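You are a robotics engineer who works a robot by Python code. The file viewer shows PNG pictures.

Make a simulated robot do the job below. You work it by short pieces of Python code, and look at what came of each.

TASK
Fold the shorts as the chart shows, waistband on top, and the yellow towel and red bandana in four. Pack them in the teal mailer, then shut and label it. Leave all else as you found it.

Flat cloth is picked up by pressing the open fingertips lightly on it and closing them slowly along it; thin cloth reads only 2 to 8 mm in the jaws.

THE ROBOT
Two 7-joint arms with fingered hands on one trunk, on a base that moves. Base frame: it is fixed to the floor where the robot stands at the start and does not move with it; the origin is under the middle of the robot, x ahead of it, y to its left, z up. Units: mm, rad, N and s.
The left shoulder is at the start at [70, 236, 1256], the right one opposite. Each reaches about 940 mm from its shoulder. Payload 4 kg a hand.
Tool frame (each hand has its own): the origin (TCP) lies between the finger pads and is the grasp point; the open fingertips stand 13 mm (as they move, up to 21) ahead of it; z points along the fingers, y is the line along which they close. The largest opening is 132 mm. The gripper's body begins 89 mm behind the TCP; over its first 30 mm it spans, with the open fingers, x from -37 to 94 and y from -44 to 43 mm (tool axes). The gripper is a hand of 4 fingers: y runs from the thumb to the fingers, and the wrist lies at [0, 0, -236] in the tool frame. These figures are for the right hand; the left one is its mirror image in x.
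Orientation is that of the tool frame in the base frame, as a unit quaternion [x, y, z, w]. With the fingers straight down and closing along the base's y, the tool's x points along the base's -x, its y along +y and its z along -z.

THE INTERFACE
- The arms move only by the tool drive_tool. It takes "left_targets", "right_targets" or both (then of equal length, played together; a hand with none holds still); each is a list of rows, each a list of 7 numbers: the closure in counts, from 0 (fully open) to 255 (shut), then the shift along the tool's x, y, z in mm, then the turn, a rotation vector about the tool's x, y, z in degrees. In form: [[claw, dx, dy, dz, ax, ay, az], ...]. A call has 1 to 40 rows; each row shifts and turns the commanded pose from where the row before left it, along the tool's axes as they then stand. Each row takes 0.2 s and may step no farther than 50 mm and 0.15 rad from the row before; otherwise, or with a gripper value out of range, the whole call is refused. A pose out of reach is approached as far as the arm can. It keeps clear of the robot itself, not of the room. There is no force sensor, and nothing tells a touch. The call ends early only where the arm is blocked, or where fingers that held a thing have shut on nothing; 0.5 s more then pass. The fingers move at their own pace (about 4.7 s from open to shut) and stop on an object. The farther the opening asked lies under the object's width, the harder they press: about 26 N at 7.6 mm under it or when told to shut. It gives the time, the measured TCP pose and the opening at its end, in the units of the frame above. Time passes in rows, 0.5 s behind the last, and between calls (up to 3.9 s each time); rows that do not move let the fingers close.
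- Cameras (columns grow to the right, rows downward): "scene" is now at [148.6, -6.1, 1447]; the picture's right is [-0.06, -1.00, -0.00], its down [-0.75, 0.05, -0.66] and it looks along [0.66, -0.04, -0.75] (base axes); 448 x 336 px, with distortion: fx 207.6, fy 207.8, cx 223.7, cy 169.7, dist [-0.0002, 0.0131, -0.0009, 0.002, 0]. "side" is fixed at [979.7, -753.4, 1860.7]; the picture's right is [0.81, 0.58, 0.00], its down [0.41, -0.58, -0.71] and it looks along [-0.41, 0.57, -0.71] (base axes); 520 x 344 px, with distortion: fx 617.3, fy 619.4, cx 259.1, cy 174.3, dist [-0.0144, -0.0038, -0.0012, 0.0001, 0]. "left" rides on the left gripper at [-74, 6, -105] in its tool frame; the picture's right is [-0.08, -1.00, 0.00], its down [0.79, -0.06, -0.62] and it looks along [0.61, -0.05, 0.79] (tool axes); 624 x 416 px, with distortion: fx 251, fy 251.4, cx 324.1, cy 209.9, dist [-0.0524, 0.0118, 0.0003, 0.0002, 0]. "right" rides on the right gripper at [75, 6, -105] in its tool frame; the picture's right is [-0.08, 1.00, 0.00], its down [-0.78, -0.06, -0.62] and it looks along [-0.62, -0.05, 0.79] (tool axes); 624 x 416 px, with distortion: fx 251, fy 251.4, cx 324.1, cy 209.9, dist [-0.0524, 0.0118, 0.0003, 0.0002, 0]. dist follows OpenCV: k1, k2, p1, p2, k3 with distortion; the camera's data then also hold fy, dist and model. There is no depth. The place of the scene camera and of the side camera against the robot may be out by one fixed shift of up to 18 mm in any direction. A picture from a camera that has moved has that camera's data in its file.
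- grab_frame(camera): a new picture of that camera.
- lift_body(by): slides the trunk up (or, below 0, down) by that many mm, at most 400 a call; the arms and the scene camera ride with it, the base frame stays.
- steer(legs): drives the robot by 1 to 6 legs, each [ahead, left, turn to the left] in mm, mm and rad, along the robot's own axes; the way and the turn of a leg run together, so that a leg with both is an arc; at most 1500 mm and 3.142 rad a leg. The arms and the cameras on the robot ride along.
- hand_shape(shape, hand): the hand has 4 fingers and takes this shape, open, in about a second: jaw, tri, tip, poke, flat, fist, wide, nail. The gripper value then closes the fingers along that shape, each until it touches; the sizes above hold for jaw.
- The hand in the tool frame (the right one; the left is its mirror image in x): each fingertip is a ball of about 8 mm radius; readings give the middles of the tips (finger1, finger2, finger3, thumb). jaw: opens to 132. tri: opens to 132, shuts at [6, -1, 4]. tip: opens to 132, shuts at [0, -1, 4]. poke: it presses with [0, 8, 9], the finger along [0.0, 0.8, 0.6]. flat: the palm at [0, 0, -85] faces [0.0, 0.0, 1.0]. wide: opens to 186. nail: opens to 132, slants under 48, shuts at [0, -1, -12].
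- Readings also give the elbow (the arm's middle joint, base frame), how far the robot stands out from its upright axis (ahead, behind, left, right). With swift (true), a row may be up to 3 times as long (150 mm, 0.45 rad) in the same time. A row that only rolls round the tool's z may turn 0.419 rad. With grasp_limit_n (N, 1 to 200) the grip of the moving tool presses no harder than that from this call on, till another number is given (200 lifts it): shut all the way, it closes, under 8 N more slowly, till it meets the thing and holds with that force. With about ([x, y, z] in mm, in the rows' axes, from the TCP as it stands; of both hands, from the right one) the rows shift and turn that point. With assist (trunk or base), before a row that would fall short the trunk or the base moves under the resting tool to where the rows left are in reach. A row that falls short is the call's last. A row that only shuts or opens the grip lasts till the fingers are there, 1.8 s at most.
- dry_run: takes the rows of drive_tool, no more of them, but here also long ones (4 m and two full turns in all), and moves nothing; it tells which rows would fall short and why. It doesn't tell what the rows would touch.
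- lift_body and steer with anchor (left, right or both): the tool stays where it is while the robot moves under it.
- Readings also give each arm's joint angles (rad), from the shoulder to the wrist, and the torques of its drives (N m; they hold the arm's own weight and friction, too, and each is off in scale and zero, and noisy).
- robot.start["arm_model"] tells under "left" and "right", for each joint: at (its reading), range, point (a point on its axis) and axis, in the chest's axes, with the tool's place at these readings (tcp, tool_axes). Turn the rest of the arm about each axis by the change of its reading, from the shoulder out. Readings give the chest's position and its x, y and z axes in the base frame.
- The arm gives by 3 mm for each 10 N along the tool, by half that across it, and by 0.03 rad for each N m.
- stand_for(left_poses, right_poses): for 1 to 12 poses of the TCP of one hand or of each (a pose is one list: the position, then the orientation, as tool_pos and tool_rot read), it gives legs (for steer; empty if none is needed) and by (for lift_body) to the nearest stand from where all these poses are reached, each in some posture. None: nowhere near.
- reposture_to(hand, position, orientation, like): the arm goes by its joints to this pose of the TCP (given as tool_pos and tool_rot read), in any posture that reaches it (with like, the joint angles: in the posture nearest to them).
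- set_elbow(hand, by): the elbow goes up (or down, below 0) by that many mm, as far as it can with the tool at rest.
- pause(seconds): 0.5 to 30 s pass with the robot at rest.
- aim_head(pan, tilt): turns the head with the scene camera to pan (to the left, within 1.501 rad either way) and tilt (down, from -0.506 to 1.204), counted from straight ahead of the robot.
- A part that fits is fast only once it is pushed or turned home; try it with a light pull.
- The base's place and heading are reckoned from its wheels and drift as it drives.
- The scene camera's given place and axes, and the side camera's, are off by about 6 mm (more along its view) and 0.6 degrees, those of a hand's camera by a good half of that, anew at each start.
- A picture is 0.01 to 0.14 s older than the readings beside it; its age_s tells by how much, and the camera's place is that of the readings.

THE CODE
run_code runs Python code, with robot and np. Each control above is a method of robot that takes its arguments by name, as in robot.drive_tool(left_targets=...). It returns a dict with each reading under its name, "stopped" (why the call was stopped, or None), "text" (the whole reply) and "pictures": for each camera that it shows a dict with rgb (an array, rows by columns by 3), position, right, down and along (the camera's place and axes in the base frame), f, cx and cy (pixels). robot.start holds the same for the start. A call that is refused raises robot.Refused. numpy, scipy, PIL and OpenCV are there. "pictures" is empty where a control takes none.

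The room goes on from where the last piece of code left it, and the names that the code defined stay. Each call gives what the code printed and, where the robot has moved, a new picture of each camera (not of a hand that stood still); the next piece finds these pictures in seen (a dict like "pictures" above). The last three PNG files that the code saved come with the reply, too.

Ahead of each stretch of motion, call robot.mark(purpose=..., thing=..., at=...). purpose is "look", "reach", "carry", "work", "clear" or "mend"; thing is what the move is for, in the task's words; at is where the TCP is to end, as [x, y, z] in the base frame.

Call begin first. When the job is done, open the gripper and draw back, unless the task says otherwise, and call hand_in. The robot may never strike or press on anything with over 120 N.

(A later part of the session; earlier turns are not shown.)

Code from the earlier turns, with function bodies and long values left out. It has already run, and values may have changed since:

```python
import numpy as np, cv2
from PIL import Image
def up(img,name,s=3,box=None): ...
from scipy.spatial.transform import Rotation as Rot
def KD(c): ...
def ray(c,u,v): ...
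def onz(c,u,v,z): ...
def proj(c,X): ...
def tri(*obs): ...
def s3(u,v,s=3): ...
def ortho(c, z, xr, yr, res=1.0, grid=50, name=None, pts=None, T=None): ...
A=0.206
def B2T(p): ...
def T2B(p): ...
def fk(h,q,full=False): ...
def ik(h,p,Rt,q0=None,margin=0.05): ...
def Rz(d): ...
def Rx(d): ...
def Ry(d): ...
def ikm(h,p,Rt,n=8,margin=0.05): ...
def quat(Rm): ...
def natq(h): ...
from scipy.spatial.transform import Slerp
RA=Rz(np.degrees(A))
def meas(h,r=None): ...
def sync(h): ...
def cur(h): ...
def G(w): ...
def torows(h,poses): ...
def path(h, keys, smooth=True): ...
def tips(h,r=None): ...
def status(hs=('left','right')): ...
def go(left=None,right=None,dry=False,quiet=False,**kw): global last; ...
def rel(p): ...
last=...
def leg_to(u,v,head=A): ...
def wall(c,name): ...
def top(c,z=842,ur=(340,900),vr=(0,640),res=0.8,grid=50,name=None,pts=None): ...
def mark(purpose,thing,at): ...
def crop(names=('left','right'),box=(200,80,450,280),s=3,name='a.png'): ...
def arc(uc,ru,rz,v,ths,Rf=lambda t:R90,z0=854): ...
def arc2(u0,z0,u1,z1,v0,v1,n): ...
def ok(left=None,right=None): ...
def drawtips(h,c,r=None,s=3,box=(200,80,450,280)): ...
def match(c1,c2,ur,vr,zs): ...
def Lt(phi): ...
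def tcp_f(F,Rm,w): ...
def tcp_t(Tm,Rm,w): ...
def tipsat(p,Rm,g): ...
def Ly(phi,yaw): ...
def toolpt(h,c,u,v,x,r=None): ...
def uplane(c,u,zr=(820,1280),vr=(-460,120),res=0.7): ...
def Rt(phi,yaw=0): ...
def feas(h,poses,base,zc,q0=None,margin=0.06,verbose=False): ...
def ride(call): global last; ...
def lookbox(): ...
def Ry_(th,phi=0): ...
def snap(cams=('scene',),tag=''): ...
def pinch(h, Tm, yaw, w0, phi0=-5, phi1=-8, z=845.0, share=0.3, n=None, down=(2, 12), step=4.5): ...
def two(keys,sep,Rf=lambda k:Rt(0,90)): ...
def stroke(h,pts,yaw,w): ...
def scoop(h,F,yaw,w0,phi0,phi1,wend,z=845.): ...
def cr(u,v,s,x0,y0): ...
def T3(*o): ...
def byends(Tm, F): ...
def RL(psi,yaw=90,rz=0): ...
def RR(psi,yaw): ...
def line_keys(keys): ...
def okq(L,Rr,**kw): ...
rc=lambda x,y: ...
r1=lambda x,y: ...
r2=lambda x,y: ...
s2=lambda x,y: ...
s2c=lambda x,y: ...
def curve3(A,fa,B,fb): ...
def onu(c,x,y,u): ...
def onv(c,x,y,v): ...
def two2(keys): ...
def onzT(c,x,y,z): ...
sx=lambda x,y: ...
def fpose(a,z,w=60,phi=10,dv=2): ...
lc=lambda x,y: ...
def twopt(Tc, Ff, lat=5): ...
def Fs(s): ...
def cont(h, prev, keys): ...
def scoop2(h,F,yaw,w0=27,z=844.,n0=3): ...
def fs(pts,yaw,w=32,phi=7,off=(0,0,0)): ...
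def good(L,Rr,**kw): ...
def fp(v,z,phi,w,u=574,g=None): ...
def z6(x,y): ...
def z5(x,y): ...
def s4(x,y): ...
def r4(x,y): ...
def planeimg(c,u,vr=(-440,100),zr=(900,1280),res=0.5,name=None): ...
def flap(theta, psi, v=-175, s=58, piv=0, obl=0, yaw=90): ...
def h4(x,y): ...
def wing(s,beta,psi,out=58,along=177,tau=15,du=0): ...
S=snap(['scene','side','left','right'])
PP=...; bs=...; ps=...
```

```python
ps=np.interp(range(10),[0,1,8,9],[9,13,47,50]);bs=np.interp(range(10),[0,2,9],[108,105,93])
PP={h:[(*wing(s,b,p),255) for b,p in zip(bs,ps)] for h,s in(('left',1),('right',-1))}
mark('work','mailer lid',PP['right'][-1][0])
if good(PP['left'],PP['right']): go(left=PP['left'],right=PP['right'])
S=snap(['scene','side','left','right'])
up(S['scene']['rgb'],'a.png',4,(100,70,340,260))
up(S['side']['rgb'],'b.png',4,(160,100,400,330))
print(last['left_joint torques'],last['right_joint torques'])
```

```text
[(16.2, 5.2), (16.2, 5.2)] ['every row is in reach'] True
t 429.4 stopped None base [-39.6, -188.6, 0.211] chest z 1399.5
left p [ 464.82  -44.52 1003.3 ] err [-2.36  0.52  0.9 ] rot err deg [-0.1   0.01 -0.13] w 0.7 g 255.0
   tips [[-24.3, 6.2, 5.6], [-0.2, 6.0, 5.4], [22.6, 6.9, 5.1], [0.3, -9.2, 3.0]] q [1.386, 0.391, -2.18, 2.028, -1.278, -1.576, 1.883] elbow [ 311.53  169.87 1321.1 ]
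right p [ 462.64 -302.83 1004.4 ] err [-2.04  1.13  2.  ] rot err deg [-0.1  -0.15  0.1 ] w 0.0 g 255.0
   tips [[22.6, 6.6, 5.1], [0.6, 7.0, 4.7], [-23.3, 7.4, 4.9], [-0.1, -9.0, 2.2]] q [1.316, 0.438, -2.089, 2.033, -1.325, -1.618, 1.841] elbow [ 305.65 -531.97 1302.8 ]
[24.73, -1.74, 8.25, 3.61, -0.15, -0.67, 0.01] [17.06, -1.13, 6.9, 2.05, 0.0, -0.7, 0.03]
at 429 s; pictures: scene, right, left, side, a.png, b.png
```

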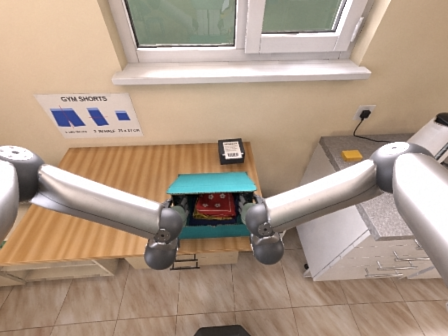

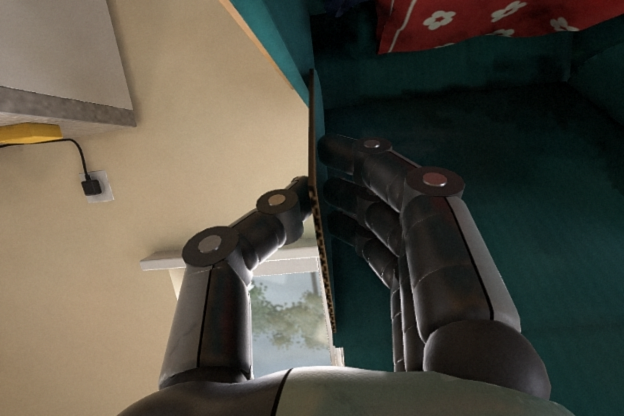

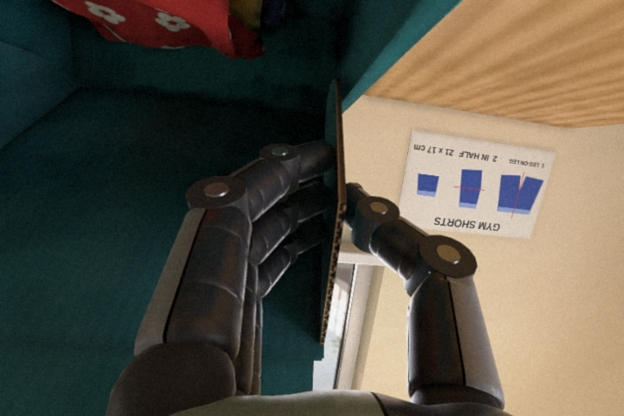

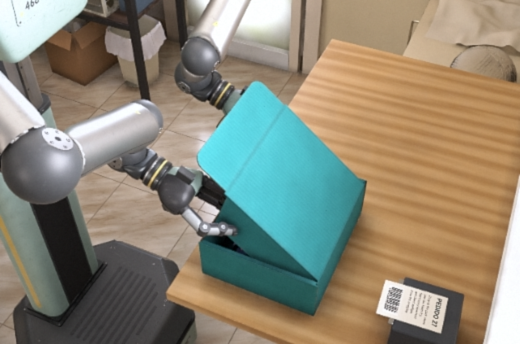

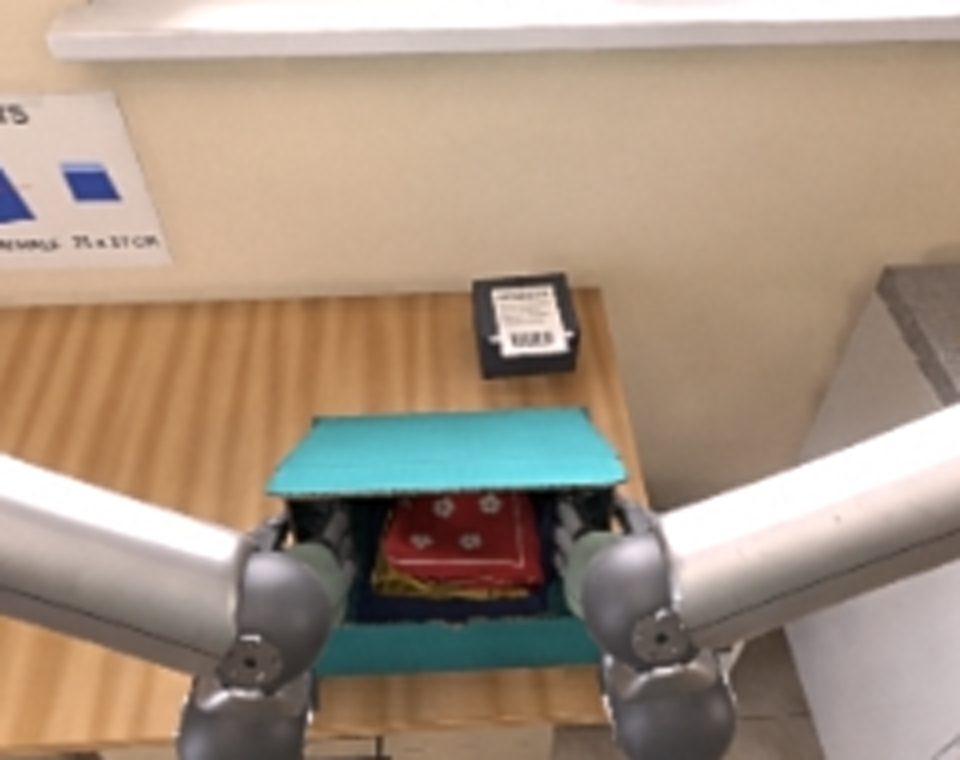

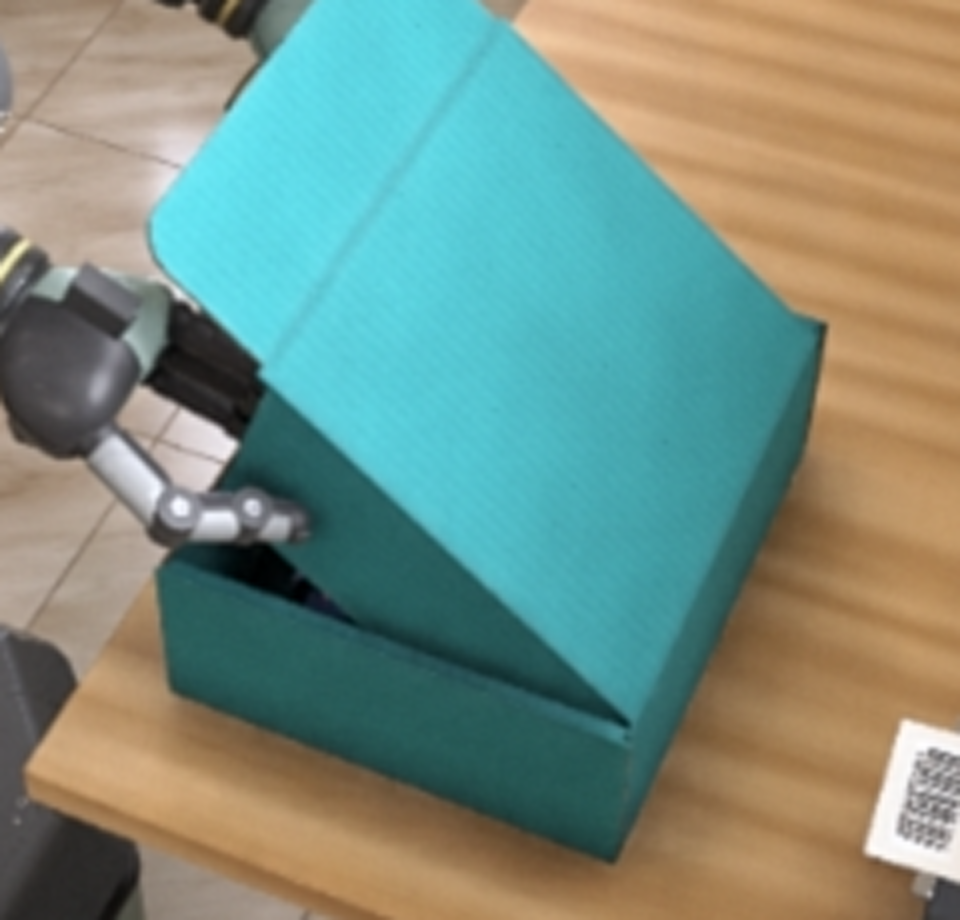

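```python
BX=dict(u=636.5,z=933.,vl=-40.,vr=-305.,uf=400.,vol=-27.,vor=-318.)
def hand_pts(h,w):
    sg=1 if h=='right' else -1;o=w/2;P=[];lab=[]
    def seg(a,b,r,l,n=5):
        for t in np.linspace(0,1,n): P.append([*(np.array(a)*(1-t)+np.array(b)*t),r]);lab.append(l)
    for x in(-23,0,23):
        c=[(x,8+o,5),(x,21+o*.95,-10),(x,36+o*.62,-34),(x,30,-88)]
        P.append([*c[0],8]);lab.append('ftip')
        seg(np.array(c[0])*.6+np.array(c[1])*.4,c[1],8.5,'f',3);seg(c[1],c[2],9.5,'f');seg(c[2],c[3],10,'f',7)
    c=[(0,-9.5-o,3.5),(0,-22-o*.95,-11),(0,-36-o*.62,-34),(0,-30,-88)]
    P.append([*c[0],8]);lab.append('ttip')
    seg(np.array(c[0])*.6+np.array(c[1])*.4,c[1],8.5,'t',3);seg(c[1],c[2],9.5,'t');seg(c[2],c[3],10,'t',7)
    for x in(-20,0,20):
        for y in(-22,0,22): seg((x,y,-103),(x,y,-130),21,'palm',3)
    seg((0,0,-140),(0,0,-200),36,'wrist',4);P.append([0,0,-236,50]);lab.append('wrist')
    seg((sg*40,4,-125),(sg*78,6,-112),8,'cam',4);P.append([sg*79,6,-109,19]);lab.append('cam')
    P.append([-sg*44,0,-105,15]);P.append([-sg*44,0,-122,15]);lab+=['sbox']*2
    return np.array(P,float),np.array(lab)
from matplotlib.path import Path as _MP
```

```text
Traceback (most recent call last):
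  File "code181", line 19, in <module>
    from matplotlib.path import Path as _MP
ModuleNotFoundError: No module named 'matplotlib'
at 429 s; pictures: none, as the robot has not moved
```

```python
def poly_d(P,o,e1,e2,poly):
    d=P-o;a=d@e1;b=d@e2;n=d@np.cross(e1,e2);Q=np.stack([a,b],1);poly=np.array(poly,float)
    dm=np.full(len(P),1e9);cr=[]
    for i in range(len(poly)):
        p,q=poly[i],poly[(i+1)%len(poly)];e=q-p;t=np.clip((Q-p)@e/(e@e),0,1)
        dm=np.minimum(dm,np.linalg.norm(Q-p-t[:,None]*e,axis=1));cr.append(e[0]*(Q-p)[:,1]-e[1]*(Q-p)[:,0])
    cr=np.array(cr);ins=(cr>=0).all(0)|(cr<=0).all(0)
    return np.hypot(np.where(ins,0,dm),n)-1.5
WING=[(0,3),(20,7),(45,22),(70,60),(88,102),(88,195),(0,227)]
def panels(psi,theta):
    ev=np.array([0,1.,0]);ez=np.array([0,0,1.]);eu=np.array([1.,0,0]);O=np.array([BX['u'],0,BX['z']]);el=Ry(-psi)@ez;eo=Ry(-psi)@-eu;ef=Ry(-psi-theta)@ez
    D={}
    D['lid']=(O,ev,el,[(BX['vr'],0),(BX['vl'],0),(BX['vl'],233),(BX['vr'],233)])
    D['flap']=(O+233*el,ev,ef,[(BX['vr']+6,0),(BX['vl']-6,0),(BX['vl']-6,79),(BX['vr']+6,79)])
    D['wl']=(O+BX['vl']*ev,eo,el,WING);D['wr']=(O+BX['vr']*ev,eo,el,WING)
    D['front']=(np.array([BX['uf'],0,0]),ev,ez,[(BX['vor'],839),(BX['vol'],839),(BX['vol'],936),(BX['vor'],936)])
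    for k,v in(('sl',BX['vol']-4),('sr',BX['vor']+4)): D[k]=(v*ev,eu,ez,[(BX['uf'],839),(BX['u'],839),(BX['u'],938),(BX['uf'],938)])
    D['table']=(839*ez,eu,ev,[(362,-387),(950,-387),(950,598),(362,598)])
    return D
def clear(h,p,Rm,w,psi,theta,skip=()):
    P,lab=hand_pts(h,w);W=p+P[:,:3]@Rm.T;out={}
    for k,pn in panels(psi,theta).items():
        d=poly_d(W,*pn)-P[:,3]
        for kk,ll in skip:
            if kk==k: d=np.where(np.isin(lab,ll),999,d)
        i=d.argmin();out[k]=(round(float(d[i]),1),str(lab[i]))
    return out
def minclear(*a,**k):
    o=clear(*a,**k);kk=min(o,key=lambda x:o[x][0]);return kk,o[kk]
def flap(theta,psi,v=-175,s=55,piv=0,obl=0,yaw=90,n=0):
    H=np.array([BX['u'],v,BX['z']])+Ry(-psi)@np.array([0,0,233.])
    p=H+Ry(-psi-theta)@np.array([n,0,s])
    return p,Ry(-psi-theta+piv)@Rx(-obl)@Rt(0,yaw)
b=B2T([*last['robot x, y, heading'][:2],0]);base=(b[0],b[1],np.degrees(last['robot x, y, heading'][2]-A))
q1=np.array(last['right_joint angles'])
for yaw in(-90,90):
  for obl in(-30,-40,-50):
    for v in(-175,-205):
        sq=[(0,50,0),(15,47,0),(30,44,0),(50,41,5),(70,38,10),(90,37,20),(105,36,28),(115,35,32)]
        ps=[flap(t,p,v=v,piv=pv,obl=obl,yaw=yaw) for t,p,pv in sq]
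        q0=np.array([1.4,1.0,-1.7,2.2,-0.7,-0.4,2.3 if yaw<0 else -0.7])
        w0,q0=feas('right',ps[:1],base,1400,q0);w,q=feas('right',ps,base,1400,q0)
        cl=[minclear('right',*pp,2,p,t,skip=[('flap',['ftip','ttip','f','t'])]) for pp,(t,p,pv) in zip(ps,sq)]
        print(yaw,obl,v,w0,q0,w,q,cl[-3:])
```

```text
-90 -30 -175 0.0 [ 1.29  0.81 -1.72  2.36 -0.38 -0.94  2.13] 0.0 [ 0.68  0.45 -1.91  1.45  1.37  0.09  0.6 ] [('lid', (27.7, 'ftip')), ('lid', (26.2, 'ftip')), ('lid', (23.5, 'ftip'))]
-90 -30 -205 0.0 [ 1.27  0.93 -1.71  2.39 -0.32 -0.88  2.04] 0.0 [ 0.63  0.53 -1.82  1.5   1.31  0.16  0.6 ] [('lid', (27.7, 'ftip')), ('lid', (26.2, 'ftip')), ('wr', (22.7, 'sbox'))]
-90 -40 -175 0.0 [ 1.2   0.93 -1.7   2.32 -0.15 -0.66  1.87] 0.0 [ 0.67  0.57 -1.79  1.53  1.11  0.25  0.6 ] [('flap', (14.2, 'sbox')), ('flap', (16.4, 'sbox')), ('flap', (17.7, 'sbox'))]
-90 -40 -205 0.0 [ 1.2   1.03 -1.71  2.34 -0.14 -0.59  1.84] 0.0 [ 0.66  0.64 -1.77  1.55  1.11  0.29  0.63] [('flap', (15.0, 'sbox')), ('flap', (17.2, 'sbox')), ('wr', (8.6, 'sbox'))]
-90 -50 -175 0.0 [ 1.15  1.   -1.7   2.25 -0.07 -0.37  1.78] 0.0 [ 0.73  0.66 -1.76  1.55  0.92  0.36  0.62] [('flap', (-2.6, 'sbox')), ('flap', (0.4, 'sbox')), ('flap', (2.0, 'sbox'))]
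-90 -50 -205 0.0 [ 1.16  1.09 -1.71  2.26 -0.06 -0.29  1.76] 0.0 [ 0.72  0.72 -1.75  1.56  0.93  0.4   0.66] [('flap', (3.8, 'sbox')), ('wr', (2.9, 'palm')), ('wr', (-5.4, 'palm'))]
90 -30 -175 0.0 [ 1.31  0.81 -1.74  2.36 -0.37 -0.94 -1.  ] 0.0 [ 0.69  0.44 -1.93  1.45  1.38  0.07 -2.54] [('flap', (11.9, 'cam')), ('flap', (13.6, 'cam')), ('wr', (3.6, 'cam'))]
90 -30 -205 0.0 [ 1.28  0.92 -1.73  2.39 -0.31 -0.88 -1.09] 0.0 [ 0.64  0.53 -1.83  1.49  1.32  0.16 -2.53] [('flap', (22.9, 'cam')), ('wr', (22.4, 'cam')), ('wr', (12.0, 'cam'))]
90 -40 -175 0.0 [ 1.21  0.93 -1.72  2.32 -0.15 -0.66 -1.27] 0.0 [ 0.68  0.57 -1.8   1.52  1.12  0.24 -2.54] [('flap', (-8.2, 'cam')), ('flap', (-6.2, 'cam')), ('wr', (-10.2, 'cam'))]
90 -40 -205 0.0 [ 1.21  1.03 -1.72  2.34 -0.14 -0.59 -1.3 ] 0.0 [ 0.66  0.64 -1.77  1.55  1.11  0.28 -2.51] [('flap', (17.5, 'cam')), ('wr', (17.9, 'cam')), ('wr', (11.8, 'cam'))]
90 -50 -175 0.0 [ 1.16  1.   -1.71  2.25 -0.06 -0.37 -1.36] 0.0 [ 0.73  0.65 -1.77  1.55  0.93  0.36 -2.51] [('flap', (-10.0, 'cam')), ('flap', (-10.2, 'cam')), ('wr', (-16.2, 'cam'))]
90 -50 -205 0.0 [ 1.17  1.09 -1.72  2.26 -0.06 -0.29 -1.38] 0.0 [ 0.73  0.72 -1.76  1.56  0.94  0.4  -2.48] [('flap', (7.0, 'palm')), ('wr', (2.9, 'palm')), ('wr', (-5.4, 'palm'))]
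at 429 s; pictures: none, as the robot has not moved
```

```python
sc=dict(S['scene'],cx=S['scene']['cx']-2.2,cy=S['scene']['cy']-0.8);sd=S['side']
def sc4(x,y): return (100+(x+.5)/4-.5,70+(y+.5)/4-.5)
def sd4(x,y): return (160+(x+.5)/4-.5,100+(y+.5)/4-.5)
print('flap edge',onzT(sc,*sc4(450,490),1133),'model',flap(0,50,s=79)[0],'crease end',onv(sd,*sd4(262,372),-305),flap(0,50,s=0)[0],'hinge',onv(sd,*sd4(628,722),-305))
p0,R0,_=cur('right')
pp,Rp=flap(0,50,v=-180,obl=-35,yaw=-90)
sl=Slerp([0,1],Rot.from_matrix([R0,Rp]))
pre=pp-48*Rp[:,2]
PR=path('right',[(2,p0-2*R0[:,2],R0,G(22)),(3,p0-48*R0[:,2]+[0,-4,0],sl(0.03).as_matrix(),G(30)),(5,(378,-318,1062),sl(0.40).as_matrix(),G(40)),(4,(356,-268,1132),sl(0.75).as_matrix(),G(44)),(4,pre,Rp,G(44))])
for p,Rm,g in PR: print(p.round(0),minclear('right',p,Rm,132*(1-g/255),50,0))
print(np.degrees(Rot.from_matrix(R0.T@Rp).magnitude()))
good(None,PR)
```

```text
flap edge [ 394.3 -173.6 1133. ] model [ 397.49 -175.   1133.55] crease end [ 462.1 -305.  1096.8] [ 458.01 -175.   1082.77] hinge [ 637.9 -305.   944.1]
[ 464. -304. 1003.] ('wr', (3.8, 'ftip'))
[ 463. -304. 1003.] ('wr', (9.3, 'ftip'))
[ 454. -304. 1007.] ('wr', (9.7, 'ftip'))
[ 436. -306. 1015.] ('wr', (9.4, 'ftip'))
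[ 421. -307. 1023.] ('wr', (12.4, 'ftip'))
[ 411. -309. 1030.] ('wr', (17.7, 'ftip'))
[ 401. -312. 1036.] ('wr', (25.0, 'ftip'))
[ 393. -315. 1044.] ('flap', (24.0, 'f'))
[ 385. -317. 1052.] ('flap', (17.5, 'f'))
[ 378. -318. 1062.] ('flap', (11.5, 'f'))
[ 371. -313. 1078.] ('flap', (3.6, 'f'))
[ 364. -300. 1100.] ('flap', (-1.4, 'f'))
[ 358. -284. 1120.] ('flap', (4.8, 'ftip'))
[ 356. -268. 1132.] ('flap', (13.2, 'ftip'))
[ 358. -254. 1137.] ('flap', (14.4, 'ftip'))
[ 364. -239. 1140.] ('flap', (14.3, 'ftip'))
[ 373. -224. 1143.] ('flap', (15.5, 'ftip'))
[ 386. -208. 1143.] ('flap', (20.5, 'ftip'))
97.79434374803334
[(26.6, 8.6)] ['right hand would fall short: row 11, 12, 13, 14, 15, 16, 17, 18 (row 11: joint 3, 4, 7 at its end (1 is at the shoulder); short by 12.0 mm and 0.105 rad; another posture of the arm reaches the last pose; with assist the robot look'] False
at 429 s; pictures: scene, side
```

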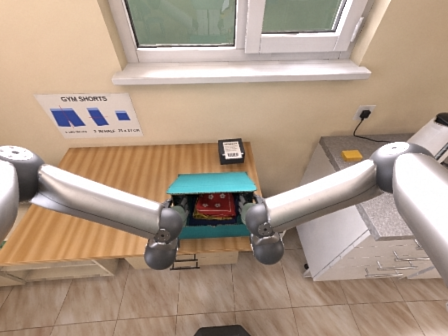

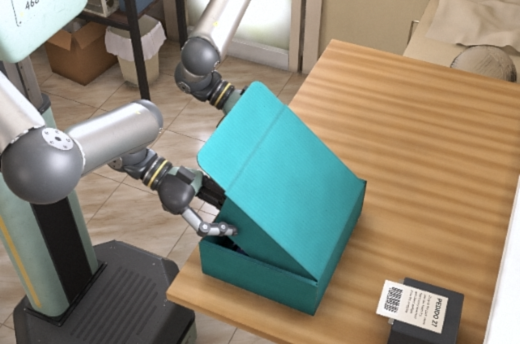

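```python
pp,Rp=flap(0,50,v=-180,obl=-38,yaw=-90)
sl=Slerp([0,1],Rot.from_matrix([R0,Rp]))
Rc=flap(0,50,obl=-52,yaw=-90)[1]
pre,_=flap(0,50,v=-235,s=78)
PR=path('right',[(2,p0-2*R0[:,2],R0,G(22)),(3,p0-46*R0[:,2]+[0,-6,0],Rz(8)@sl(0.02).as_matrix(),G(30)),(5,(400,-358,1062),Rz(22)@sl(0.38).as_matrix(),G(40)),(5,(383,-352,1128),Rz(16)@sl(0.8).as_matrix(),G(44)),(3,(385,-305,1142),Rc,G(44)),(3,pre,flap(0,50,obl=-46,yaw=-90)[1],G(40))])
for p,Rm,g in PR: print(p.round(0),minclear('right',p,Rm,132*(1-g/255),50,0))
print(feas('right',PR,base,1400,verbose=True))
good(None,PR)
```

```text
[ 464. -304. 1003.] ('wr', (3.8, 'ftip'))
[ 463. -304. 1003.] ('wr', (9.3, 'ftip'))
[ 453. -305. 1007.] ('wr', (10.3, 'ftip'))
[ 436. -307. 1014.] ('wr', (10.1, 'ftip'))
[ 423. -309. 1022.] ('wr', (13.2, 'ftip'))
[ 417. -316. 1029.] ('wr', (14.1, 'ftip'))
[ 412. -329. 1036.] ('wr', (18.0, 'ftip'))
[ 407. -342. 1044.] ('flap', (23.8, 'f'))
[ 404. -353. 1053.] ('flap', (27.3, 'f'))
[ 400. -358. 1062.] ('flap', (30.1, 'f'))
[ 396. -358. 1074.] ('flap', (30.6, 'f'))
[ 391. -357. 1089.] ('flap', (25.9, 'f'))
[ 387. -356. 1105.] ('flap', (23.4, 'f'))
[ 384. -354. 1118.] ('flap', (20.8, 'ftip'))
[ 383. -352. 1128.] ('flap', (23.6, 'ftip'))
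[ 383. -343. 1135.] ('flap', (25.8, 'ftip'))
[ 384. -325. 1140.] ('flap', (24.4, 'ftip'))
[ 385. -305. 1142.] ('flap', (21.4, 'ftip'))
[ 388. -285. 1141.] ('flap', (19.3, 'ftip'))
[ 392. -261. 1138.] ('flap', (19.5, 'ftip'))
[ 398. -235. 1133.] ('flap', (18.5, 'ftip'))
   [ 464.17 -303.94 1002.64] [ 1.34  0.4  -2.14  2.01 -1.32 -1.59  1.9 ] 0.0 [ 312.48 -522.11 1311.09]
   [ 462.87 -303.94 1003.25] [ 1.34  0.41 -2.13  2.02 -1.32 -1.6   1.88] 0.0 [ 310.95 -524.77 1308.99]
   [ 453.4  -304.7  1006.87] [ 1.4   0.38 -2.22  2.06 -1.34 -1.59  1.98] 0.0 [ 317.99 -516.99 1325.89]
   [ 436.15 -306.66 1014.12] [ 1.42  0.41 -2.24  2.14 -1.35 -1.62  1.99] 0.0 [ 316.53 -524.88 1331.38]
   [ 423.   -309.34 1021.86] [ 1.45  0.41 -2.29  2.2  -1.38 -1.64  2.05] 0.0 [ 318.25 -525.94 1341.93]
   [ 416.68 -316.24 1028.87] [ 1.62  0.24 -2.51  2.26 -1.41 -1.55  2.42] 4.8 [ 336.89 -475.28 1394.44]
   [ 411.65 -328.54 1036.18] [ 1.65  0.28 -2.51  2.33 -1.41 -1.54  2.49] 27.3 [ 334.45 -487.4  1403.51]
   [ 407.49 -342.25 1044.  ] [ 1.68  0.32 -2.51  2.38 -1.41 -1.54  2.56] 51.3 [ 331.01 -500.79 1411.62]
   [ 403.75 -353.4  1052.54] [ 1.7   0.35 -2.51  2.44 -1.41 -1.54  2.63] 75.0 [ 327.66 -511.31 1419.92]
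   [ 400. -358. 1062.] [ 1.7   0.36 -2.51  2.45 -1.41 -1.57  2.71] 95.2 [ 326.91 -513.75 1420.03]
   [ 395.73 -357.76 1074.19] [ 1.71  0.35 -2.51  2.45 -1.41 -1.58  2.86] 106.2 [ 327.65 -511.05 1421.36]
   [ 391.2  -357.04 1089.24] [ 1.69  0.37 -2.51  2.45 -1.41 -1.64  2.94] 121.3 [ 325.72 -518.27 1415.6 ]
   [ 387.11 -355.84 1104.79] [ 1.72  0.36 -2.51  2.45 -1.28 -1.61  2.94] 145.4 [ 326.03 -515.19 1426.4 ]
   [ 384.14 -354.16 1118.49] [ 1.87  0.3  -2.51  2.45 -1.03 -1.37  2.94] 170.2 [ 323.51 -495.5  1478.22]
   [ 383. -352. 1128.] [ 2.02  1.48 -2.41  2.38 -0.32 -0.09  1.41] 0.0 [  52.92 -755.15 1402.1 ]
   [ 383.26 -342.91 1134.58] [ 1.99  1.48 -2.42  2.36 -0.24 -0.02  1.52] 0.0 [  52.06 -755.3  1399.91]
   [ 383.97 -324.98 1139.84] [ 1.93  1.44 -2.43  2.35 -0.11  0.01  1.64] 0.0 [  64.28 -753.02 1401.25]
   [ 385. -305. 1142.] [ 1.85  1.38 -2.44  2.34  0.04  0.02  1.75] 0.0 [  83.58 -748.48 1400.97]
   [ 387.55 -284.56 1141.17] [ 1.82  1.3  -2.43  2.37  0.08 -0.1   1.78] 0.0 [ 109.42 -740.49 1405.5 ]
   [ 392.28 -261.06 1138.32] [ 1.78  1.2  -2.4   2.38  0.13 -0.23  1.81] 0.0 [ 142.39 -726.94 1408.76]
   [ 398.26 -235.   1132.91] [ 1.74  1.08 -2.37  2.38  0.17 -0.36  1.85] 0.0 [ 178.91 -707.03 1409.  ]
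(np.float64(170.2), array([ 1.74,  1.08, -2.37,  2.38,  0.17, -0.36,  1.85]))
[(27.3, 9.6)] ['right hand would fall short: row 7, 8, 9, 10, 11, 12, 13, 14, 15, 16, 17, 18, 19, 20, 21 (row 7: joint 3, 5 at its end (1 is at the shoulder); short by 12.0 mm and 0.105 rad; another posture of the arm reaches the last pose; with '] False
at 429 s; pictures: scene, side
```

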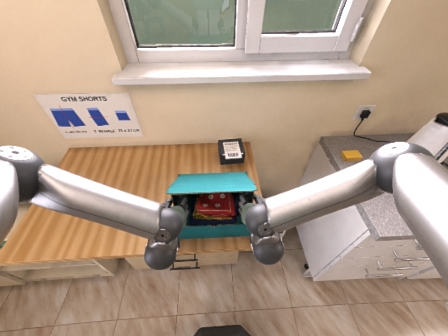

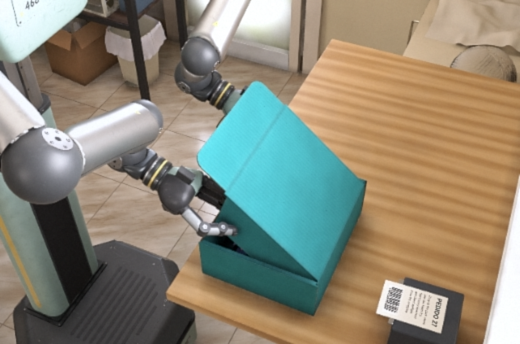

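```python
def c2t(pc,Rc,base,zc):
    Rb=Rz(base[2]);return Rb@(pc+[4,0,zc])+[base[0],base[1],0],Rb@Rc
def t2c(p,Rm,base,zc):
    Rb=Rz(-base[2]);return Rb@(np.array(p)-[base[0],base[1],0])-[4,0,zc],Rb@Rm
def ikT(h,p,Rm,q0,zc=1400,margin=0.1): return ik(h,*t2c(p,Rm,base,zc),np.array(q0),margin)
qc=np.array(last['right_joint angles']);print(qc,c2t(*fk('right',qc),base,1400)[0],p0)
qa=ikT('right',p0-46*R0[:,2],R0,qc)[0];print(qa)
qa2=ikT('right',p0-46*R0[:,2],R0,[0.9,0.6,-1.6,2.2,-1.0,-1.8,1.3])[0];print(qa2)
qb=ikT('right',[400,-365,1075],Rz(16)@sl(0.6).as_matrix(),[1.1,1.,-1.7,2.3,-0.5,-0.7,1.8]);print(qb)
qe=ikT('right',(385,-305,1142),Rc,[1.2,1.,-1.7,2.3,-0.15,-0.4,1.8])[0];print(qe)
for t in np.linspace(0,1,11):
    p,Rm=c2t(*fk('right',qa2*(1-t)+qe*t),base,1400);print(p.round(0),Rm[:,2].round(2),Rm[:,1].round(2),minclear('right',p,Rm,36,50,0))
```

```text
[ 1.32  0.44 -2.09  2.03 -1.32 -1.62  1.84] [ 462.05 -303.8  1008.66] [ 464.68 -303.96 1002.4 ]
[ 1.16  0.58 -1.91  2.18 -1.19 -1.73  1.53]
[ 1.11  0.59 -1.86  2.17 -1.26 -1.75  1.56]
(array([ 1.14,  1.43, -1.66,  2.34, -0.26, -0.33,  0.98]), np.float64(0.0011245116301352334), np.float64(1.3130267096876774e-05))
[ 1.19  1.44 -1.71  2.34 -0.1   0.02  1.73]
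[ 423. -303. 1022.] [ 0.91 -0.01 -0.42] [0.03 1.   0.04] ('wr', (18.8, 'ftip'))
[ 413. -332.  993.] [ 0.82 -0.07 -0.56] [0.17 0.98 0.14] ('wr', (-1.7, 'ftip'))
[ 400. -349.  971.] [ 0.73 -0.07 -0.68] [0.31 0.92 0.23] ('sr', (10.2, 'ftip'))
[ 387. -355.  957.] [ 0.63 -0.03 -0.78] [0.43 0.85 0.32] ('sr', (9.4, 'ftip'))
[ 376. -353.  952.] [ 0.55  0.06 -0.83] [0.53 0.74 0.4 ] ('sr', (15.5, 'ftip'))
[ 371. -344.  958.] [ 0.49  0.18 -0.85] [0.61 0.63 0.48] ('sr', (23.5, 'ftip'))
[ 370. -331.  975.] [ 0.46  0.31 -0.83] [0.67 0.5  0.55] ('wr', (30.4, 'f'))
[ 373. -319. 1003.] [ 0.45  0.45 -0.77] [0.7  0.37 0.62] ('wr', (26.9, 'ftip'))
[ 379. -309. 1042.] [ 0.45  0.58 -0.68] [0.7  0.23 0.67] ('flap', (20.5, 'f'))
[ 384. -304. 1089.] [ 0.46  0.7  -0.55] [0.68 0.11 0.72] ('flap', (-5.1, 'f'))
[ 385. -305. 1142.] [ 0.47  0.79 -0.4 ] [0.64 0.   0.77] ('flap', (17.8, 'ftip'))
at 429 s; pictures: none, as the robot has not moved
```

```python
def RZY(z,y):
    z=np.array(z,float);z/=np.linalg.norm(z);y=np.array(y,float);y-=z*(y@z);y/=np.linalg.norm(y);return np.stack([np.cross(y,z),y,z],1)
pre,_=flap(0,50,v=-235,s=78);Rpre=flap(0,50,obl=-46,yaw=-90)[1]
def mk(RA_,RB,RC):
    return path('right',[(2,p0-2*R0[:,2],R0,G(22)),(3,p0-44*R0[:,2]+[0,-4,0],RA_,G(30)),(5,(420,-356,1034),RB,G(38)),(5,(408,-364,1100),RC,G(44)),(4,(388,-305,1140),Rc,G(44)),(3,pre,Rpre,G(40))])
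for RA_,RB,RC in [(RZY((0.86,0.03,-0.5),(0,1,0.05)),RZY((0.68,0.30,-0.67),(0.15,0.85,0.5)),RZY((0.52,0.64,-0.56),(0.52,0.25,0.8))),
                  (RZY((0.84,0.0,-0.54),(0,1,0.0)),RZY((0.60,0.25,-0.76),(0.3,0.85,0.5)),RZY((0.48,0.62,-0.62),(0.62,0.25,0.75)))]:
    PR=mk(RA_,RB,RC)
    print([minclear('right',p,Rm,132*(1-g/255),50,0)[1][0] for p,Rm,g in PR])
    print(feas('right',PR,base,1400));good(None,PR)
```

```text
[3.8, 9.3, 10.3, 10.5, 11.5, 5.8, -0.2, 8.2, 18.3, 24.9, 30.2, 27.9, 24.0, 25.6, 27.9, 26.2, 21.5, 24.3, 20.6, 19.2, 19.3, 18.5]
(np.float64(0.1), array([ 1.69,  1.1 , -2.31,  2.38,  0.14, -0.36,  1.84]))
[(27.2, 9.7)] ['right hand would fall short: row 7, 8, 9, 10, 11, 12, 13, 14 (row 7: joint 3 at its end (1 is at the shoulder); short by 6.0 mm and 0.07 rad; another posture of the arm reaches the last pose; with assist the robot looks for a plac'] False
[3.8, 9.3, 10.6, 11.1, 11.9, 5.0, -3.2, 6.5, 16.8, 23.4, 27.9, 22.7, 22.1, 25.1, 28.0, 26.5, 21.4, 24.2, 20.6, 19.2, 19.3, 18.5]
(np.float64(0.0), array([ 1.69,  1.1 , -2.31,  2.38,  0.14, -0.36,  1.84]))
[(27.2, 9.1)] ['every row is in reach'] False
at 429 s; pictures: scene, side
```

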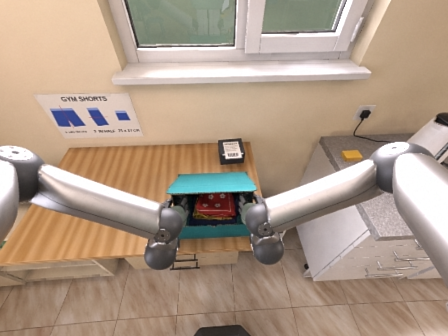

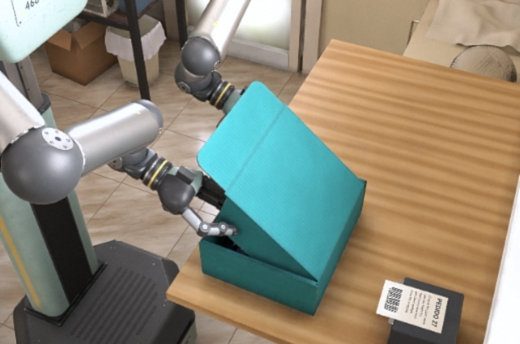

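```python
RA_,RB,RC=(RZY((0.82,0.0,-0.57),(0,1,0.0)),RZY((0.56,0.25,-0.79),(0.3,0.85,0.5)),RZY((0.48,0.62,-0.62),(0.62,0.25,0.75)))
PR=path('right',[(2,p0-2*R0[:,2],R0,G(22)),(4,p0-57*R0[:,2]+[0,-4,-3],RA_,G(30)),(5,(403,-356,1036),RB,G(38)),(6,(400,-364,1100),RC,G(44)),(4,(388,-305,1140),Rc,G(44)),(3,pre,Rpre,G(40))])
print([minclear('right',p,Rm,132*(1-g/255),50,0)[1][0] for p,Rm,g in PR])
mark('reach','mailer front flap',pp)
if good(None,PR):
    go(right=PR)
    S=snap(['scene','side','left','right'])
    up(S['scene']['rgb'],'a.png',4,(100,70,340,260))
    up(S['side']['rgb'],'b.png',4,(160,60,400,330))
```

```text
[3.8, 9.3, 10.4, 11.0, 12.5, 17.3, 13.8, 10.7, 16.6, 23.7, 30.1, 31.7, 29.0, 26.0, 24.6, 26.5, 27.7, 25.3, 20.6, 23.7, 20.6, 19.3, 19.5, 18.5]
[(27.1, 8.3)] ['every row is in reach'] True
t 436.2 stopped None base [-39.6, -188.6, 0.211] chest z 1399.8
right p [ 397.29 -234.22 1134.  ] err [-0.97  0.78  1.09] rot err deg [-0.01 -0.14  0.07] w 40.7 g 178.0
   tips [[24.0, 28.1, 5.2], [0.0, 28.2, 5.1], [-22.9, 28.6, 4.7], [0.1, -30.5, 2.7]] q [1.147, 1.206, -1.648, 2.389, -0.122, -0.368, 1.778] elbow [ 133.69 -723.75 1335.  ]
at 436 s; pictures: scene, right, side, a.png, b.png
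```

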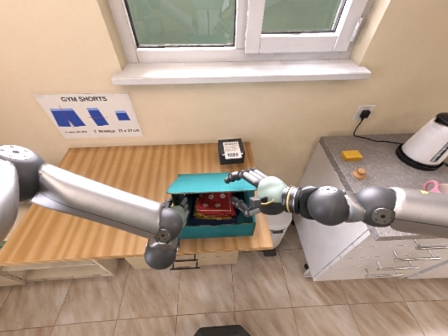

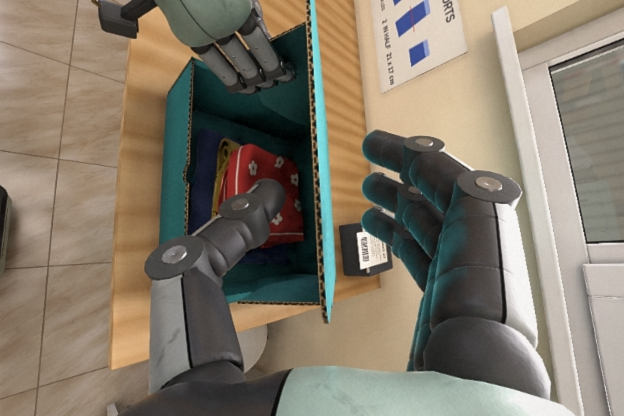

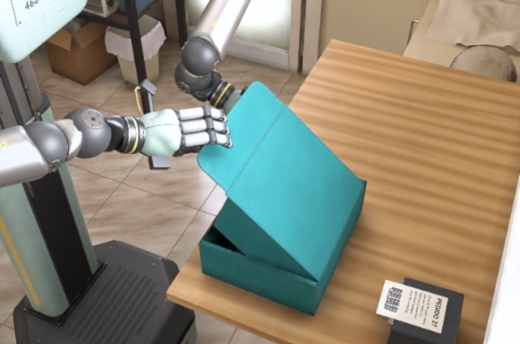

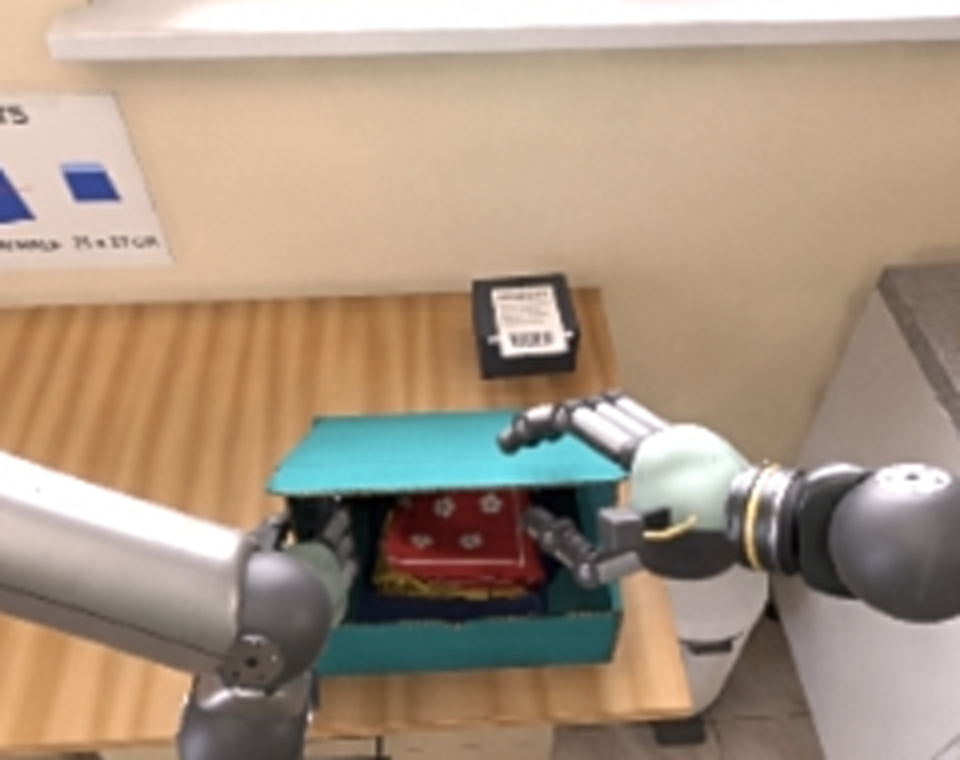

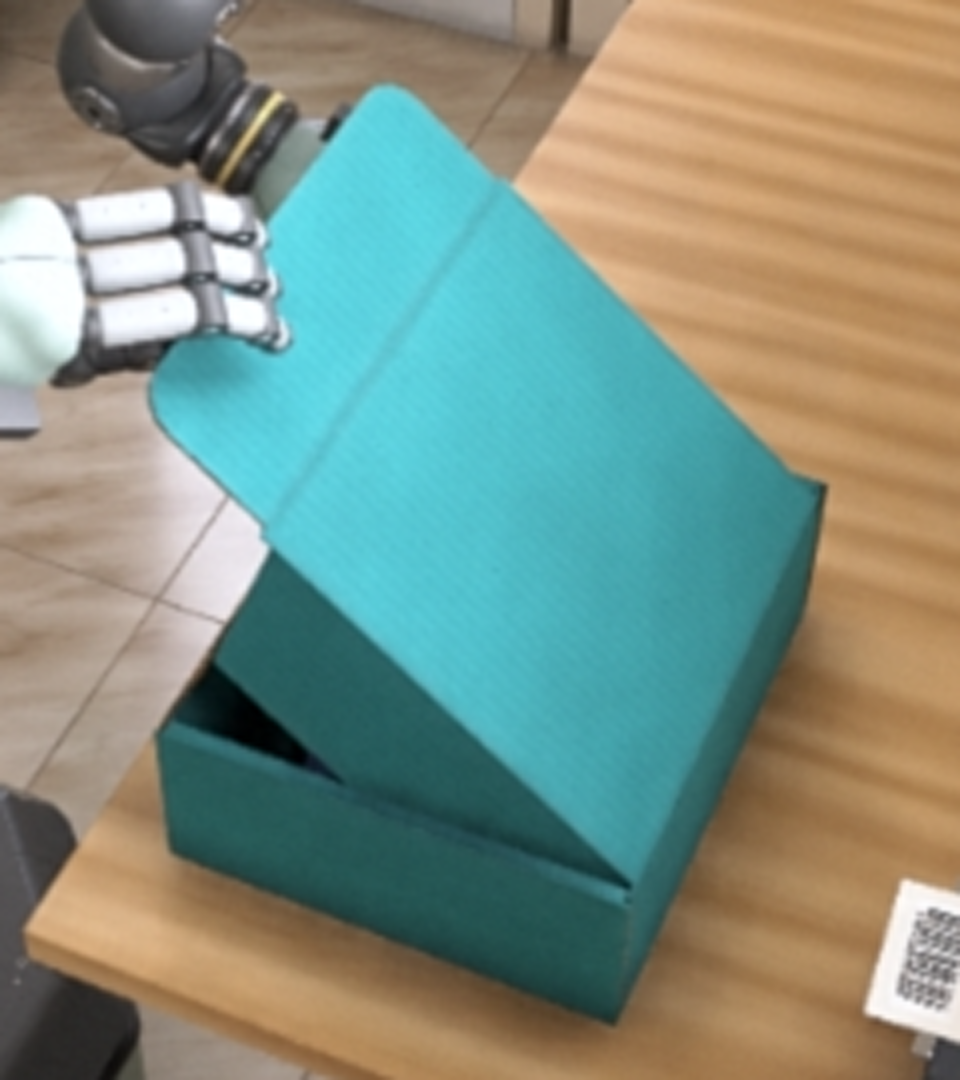

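```python
def overlay(c,psi,theta,name,s=2,box=None,keys=('lid','flap','wl','wr','front','sl','sr')):
    im=cv2.resize(c['rgb'],None,fx=s,fy=s,interpolation=cv2.INTER_CUBIC);im=np.ascontiguousarray(im)
    for k,(o,e1,e2,poly) in panels(psi,theta).items():
        if k not in keys: continue
        pts=[]
        for i in range(len(poly)):
            a,b=np.array(poly[i]),np.array(poly[(i+1)%len(poly)])
            for t in np.linspace(0,1,max(3,int(np.linalg.norm(a-b)/8))): q=a*(1-t)+b*t;pts.append(o+q[0]*e1+q[1]*e2)
        X=np.array(pts)@RA.T;ok=(X-np.array(c['position']))@np.array(c['along'])>30
        if not ok.any(): continue
        p=np.array(proj(c,X[ok]))
        for x,y in p:
            if abs(x)<2000 and abs(y)<2000: cv2.circle(im,(int((x+.5)*s-.5),int((y+.5)*s-.5)),1,(255,0,0) if k=='flap' else (255,255,0),-1)
    if box: im=im[box[1]*s:box[3]*s,box[0]*s:box[2]*s]
    Image.fromarray(im).save(name)
sc=dict(S['scene'],cx=S['scene']['cx']-2.2,cy=S['scene']['cy']-0.8)
overlay(S['right'],50,0,'a.png',3,(130,0,400,350));overlay(sc,50,0,'b.png',7,(150,150,290,250))
```

```text
at 436 s; pictures: a.png, b.png
```

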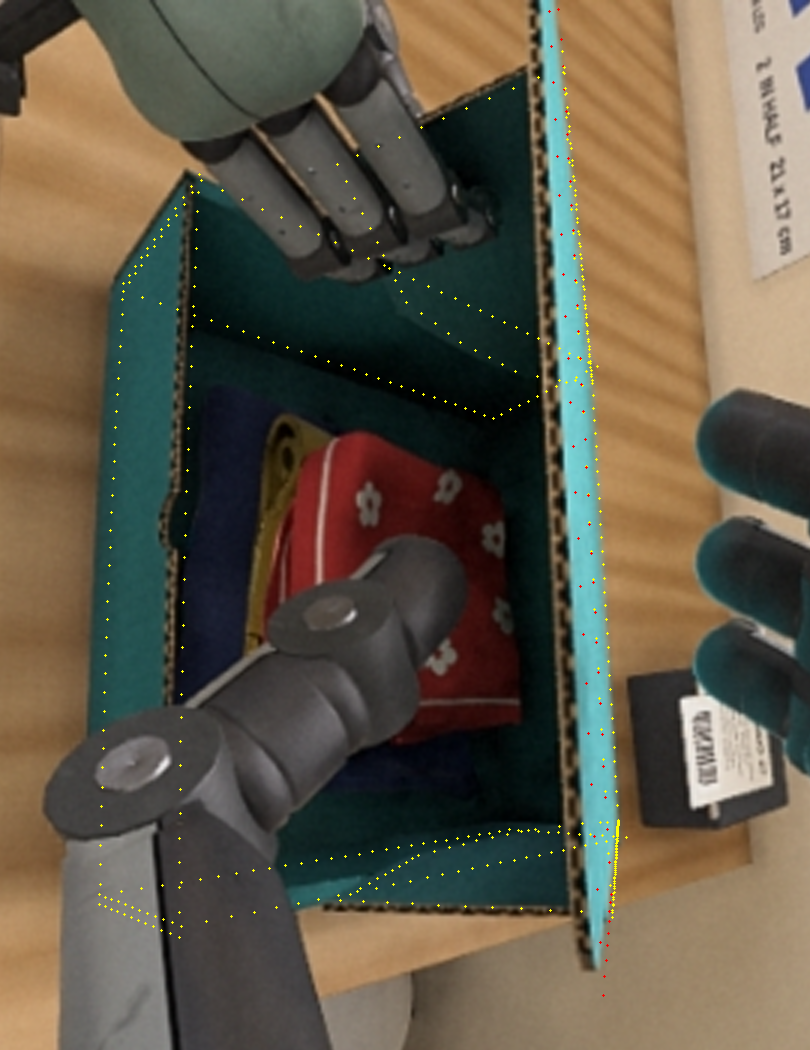

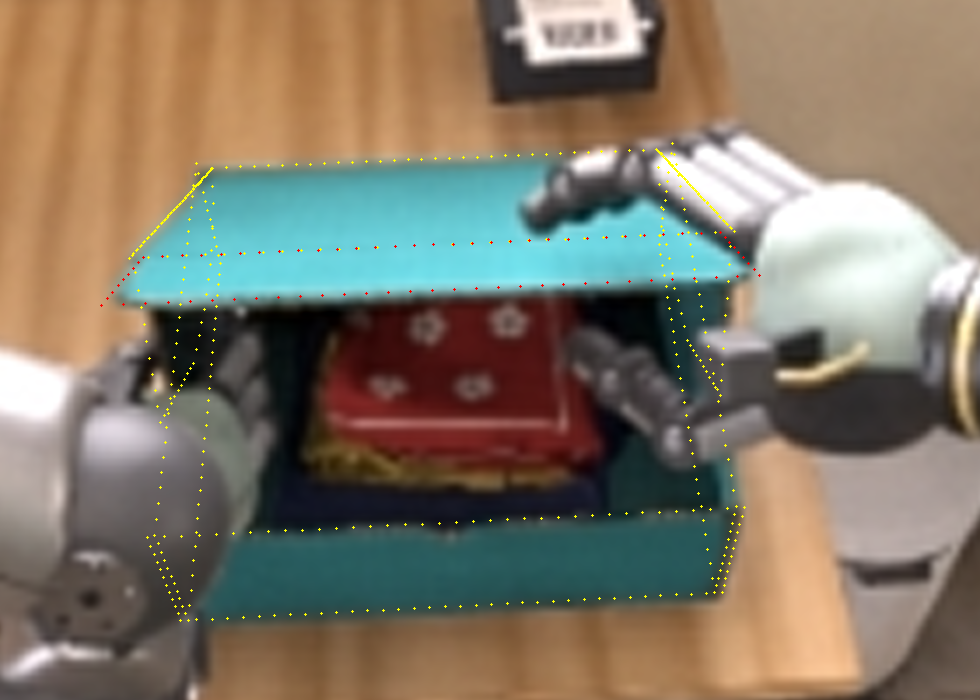

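```python
FK=dict(v=-182,obl=-37,yaw=-90,n=-1.5)
pp,Rp=flap(0,50,**FK)
PR=path('right',[(4,pp,Rp,G(18)),(1,None,None,255)])
if good(None,PR): go(right=PR,grasp_limit_n=10)
pl0,Rl0,_=cur('left')
PL=path('left',[(2,pl0-2*Rl0[:,2],Rl0,G(22)),(4,pl0-57*Rl0[:,2]+[0,4,-3],RZY((0.82,0,-0.57),(0,-1,0)),G(30)),(4,(412,12,1034),RZY((0.55,-0.05,-0.83),(-0.15,-1,0)),G(30)),(8,(480,45,1140),Rx(-12)@Rt(0,125),G(12))])
print([minclear('left',p,Rm,132*(1-g/255),50,0)[1][0] for p,Rm,g in PL])
good(PL,None)
```

```text
[(23.7, 2.3)] ['every row is in reach'] True
t 439.2 stopped None base [-39.6, -188.6, 0.211] chest z 1399.8
right p [ 413.91 -181.09 1118.9 ] err [-1.01  0.91  1.93] rot err deg [ 0.38 -0.08  0.02] w 0.4 g 255.0
   tips [[22.8, 6.3, 5.2], [-0.9, 6.0, 5.5], [-23.2, 6.4, 4.7], [0.0, -11.3, 3.1]] q [1.15, 0.937, -1.628, 2.358, -0.211, -0.747, 1.888] elbow [ 205.2  -670.96 1304.3 ]
[0.5, 6.0, 7.2, 8.8, 14.3, 19.3, 14.0, 6.9, 12.9, 21.3, 27.4, 28.0, 27.3, 29.1, 36.0, 47.5, 60.1, 75.6]
[(24.3, 6.9)] ['every row is in reach'] True
at 439 s; pictures: scene, right, side
```

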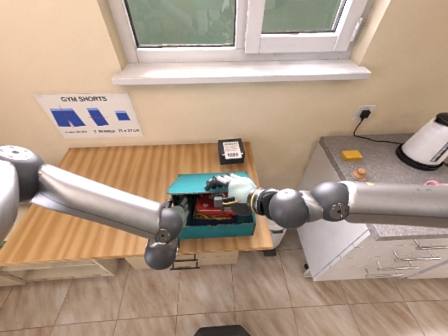

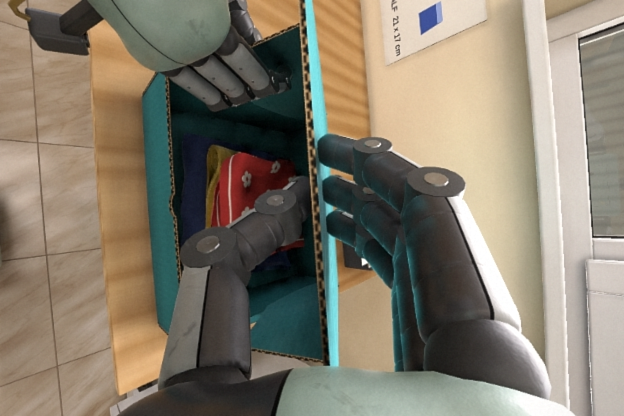

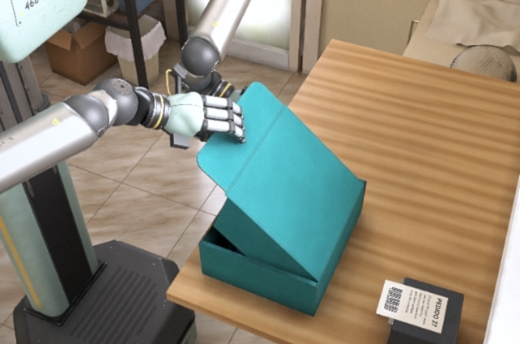

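```python
def press(psi,along,v,Rm,gap=0,h='left',w=0):
    n=Ry(-psi)@np.array([1.,0,0]);p=np.array([BX['u'],v,BX['z']])+Ry(-psi)@np.array([0,0,along])
    P,lab=hand_pts(h,w);W=P[:,:3]@Rm.T;d=W@n-P[:,3];m=np.isin(lab,['ftip','ttip','f','t'])&(P[:,2]>-20)
    tip=Rm@np.array([0,8+w/2,5]);p=p-tip+n*(tip@n)
    return p+n*(1.5+gap-d[m].min()),Rm
RLP=Ry(8)@Rt(0,100)
ptop,_=press(42,190,-125,RLP,gap=4);print(ptop)
PL=path('left',[(2,pl0-2*Rl0[:,2],Rl0,G(22)),(4,pl0-58*Rl0[:,2]+[0,4,-3],RZY((0.82,0,-0.57),(0,-1,0)),G(30)),(4,(410,14,1034),RZY((0.55,-0.05,-0.83),(-0.15,-1,0)),G(26)),(7,(490,22,1130),Rx(-10)@Rt(0,130),G(4)),(4,(545,-70,1135),RLP,G(4)),(4,ptop,RLP,G(4))])
ths=[2,6,12,19,26,33,40,47,54,61,68,75,81,86,90]
psis=np.interp(ths,[0,20,60,90],[50,47,43,42]);pivs=np.interp(ths,[0,45,90],[0,0,22])
PR=[(pp,Rp,255)]*(len(PL)-len(ths))+[(*flap(t,p,piv=pv,**FK),255) for t,p,pv in zip(ths,psis,pivs)]
TH=[0]*(len(PL)-len(ths))+ths;PS=[50]*(len(PL)-len(ths))+list(psis)
print([minclear('left',p,Rm,132*(1-g/255),ps_,t)[1][0] for (p,Rm,g),ps_,t in zip(PL,PS,TH)])
print([minclear('right',p,Rm,0,ps_,t,skip=[('flap',['ftip','ttip','f','t'])]) for (p,Rm,g),ps_,t in zip(PR,PS,TH)][-3:])
good(PL,PR)
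```

```text
[ 529.8  -123.61 1088.8 ]
[0.5, 6.0, 7.2, 8.8, 14.6, 19.8, 13.8, 8.5, 18.1, 25.3, 24.4, 17.0, 12.9, 23.6, 31.3, 39.5, 45.6, 43.9, 41.7, 42.8, 47.7, 44.1, 35.2, 21.3, 2.7]
[('flap', (18.0, 'sbox')), ('flap', (18.5, 'sbox')), ('flap', (18.9, 'sbox'))]
[(34.1, 8.0), (6.3, 6.3)] ['every row is in reach'] True
at 439 s; pictures: scene, side
```

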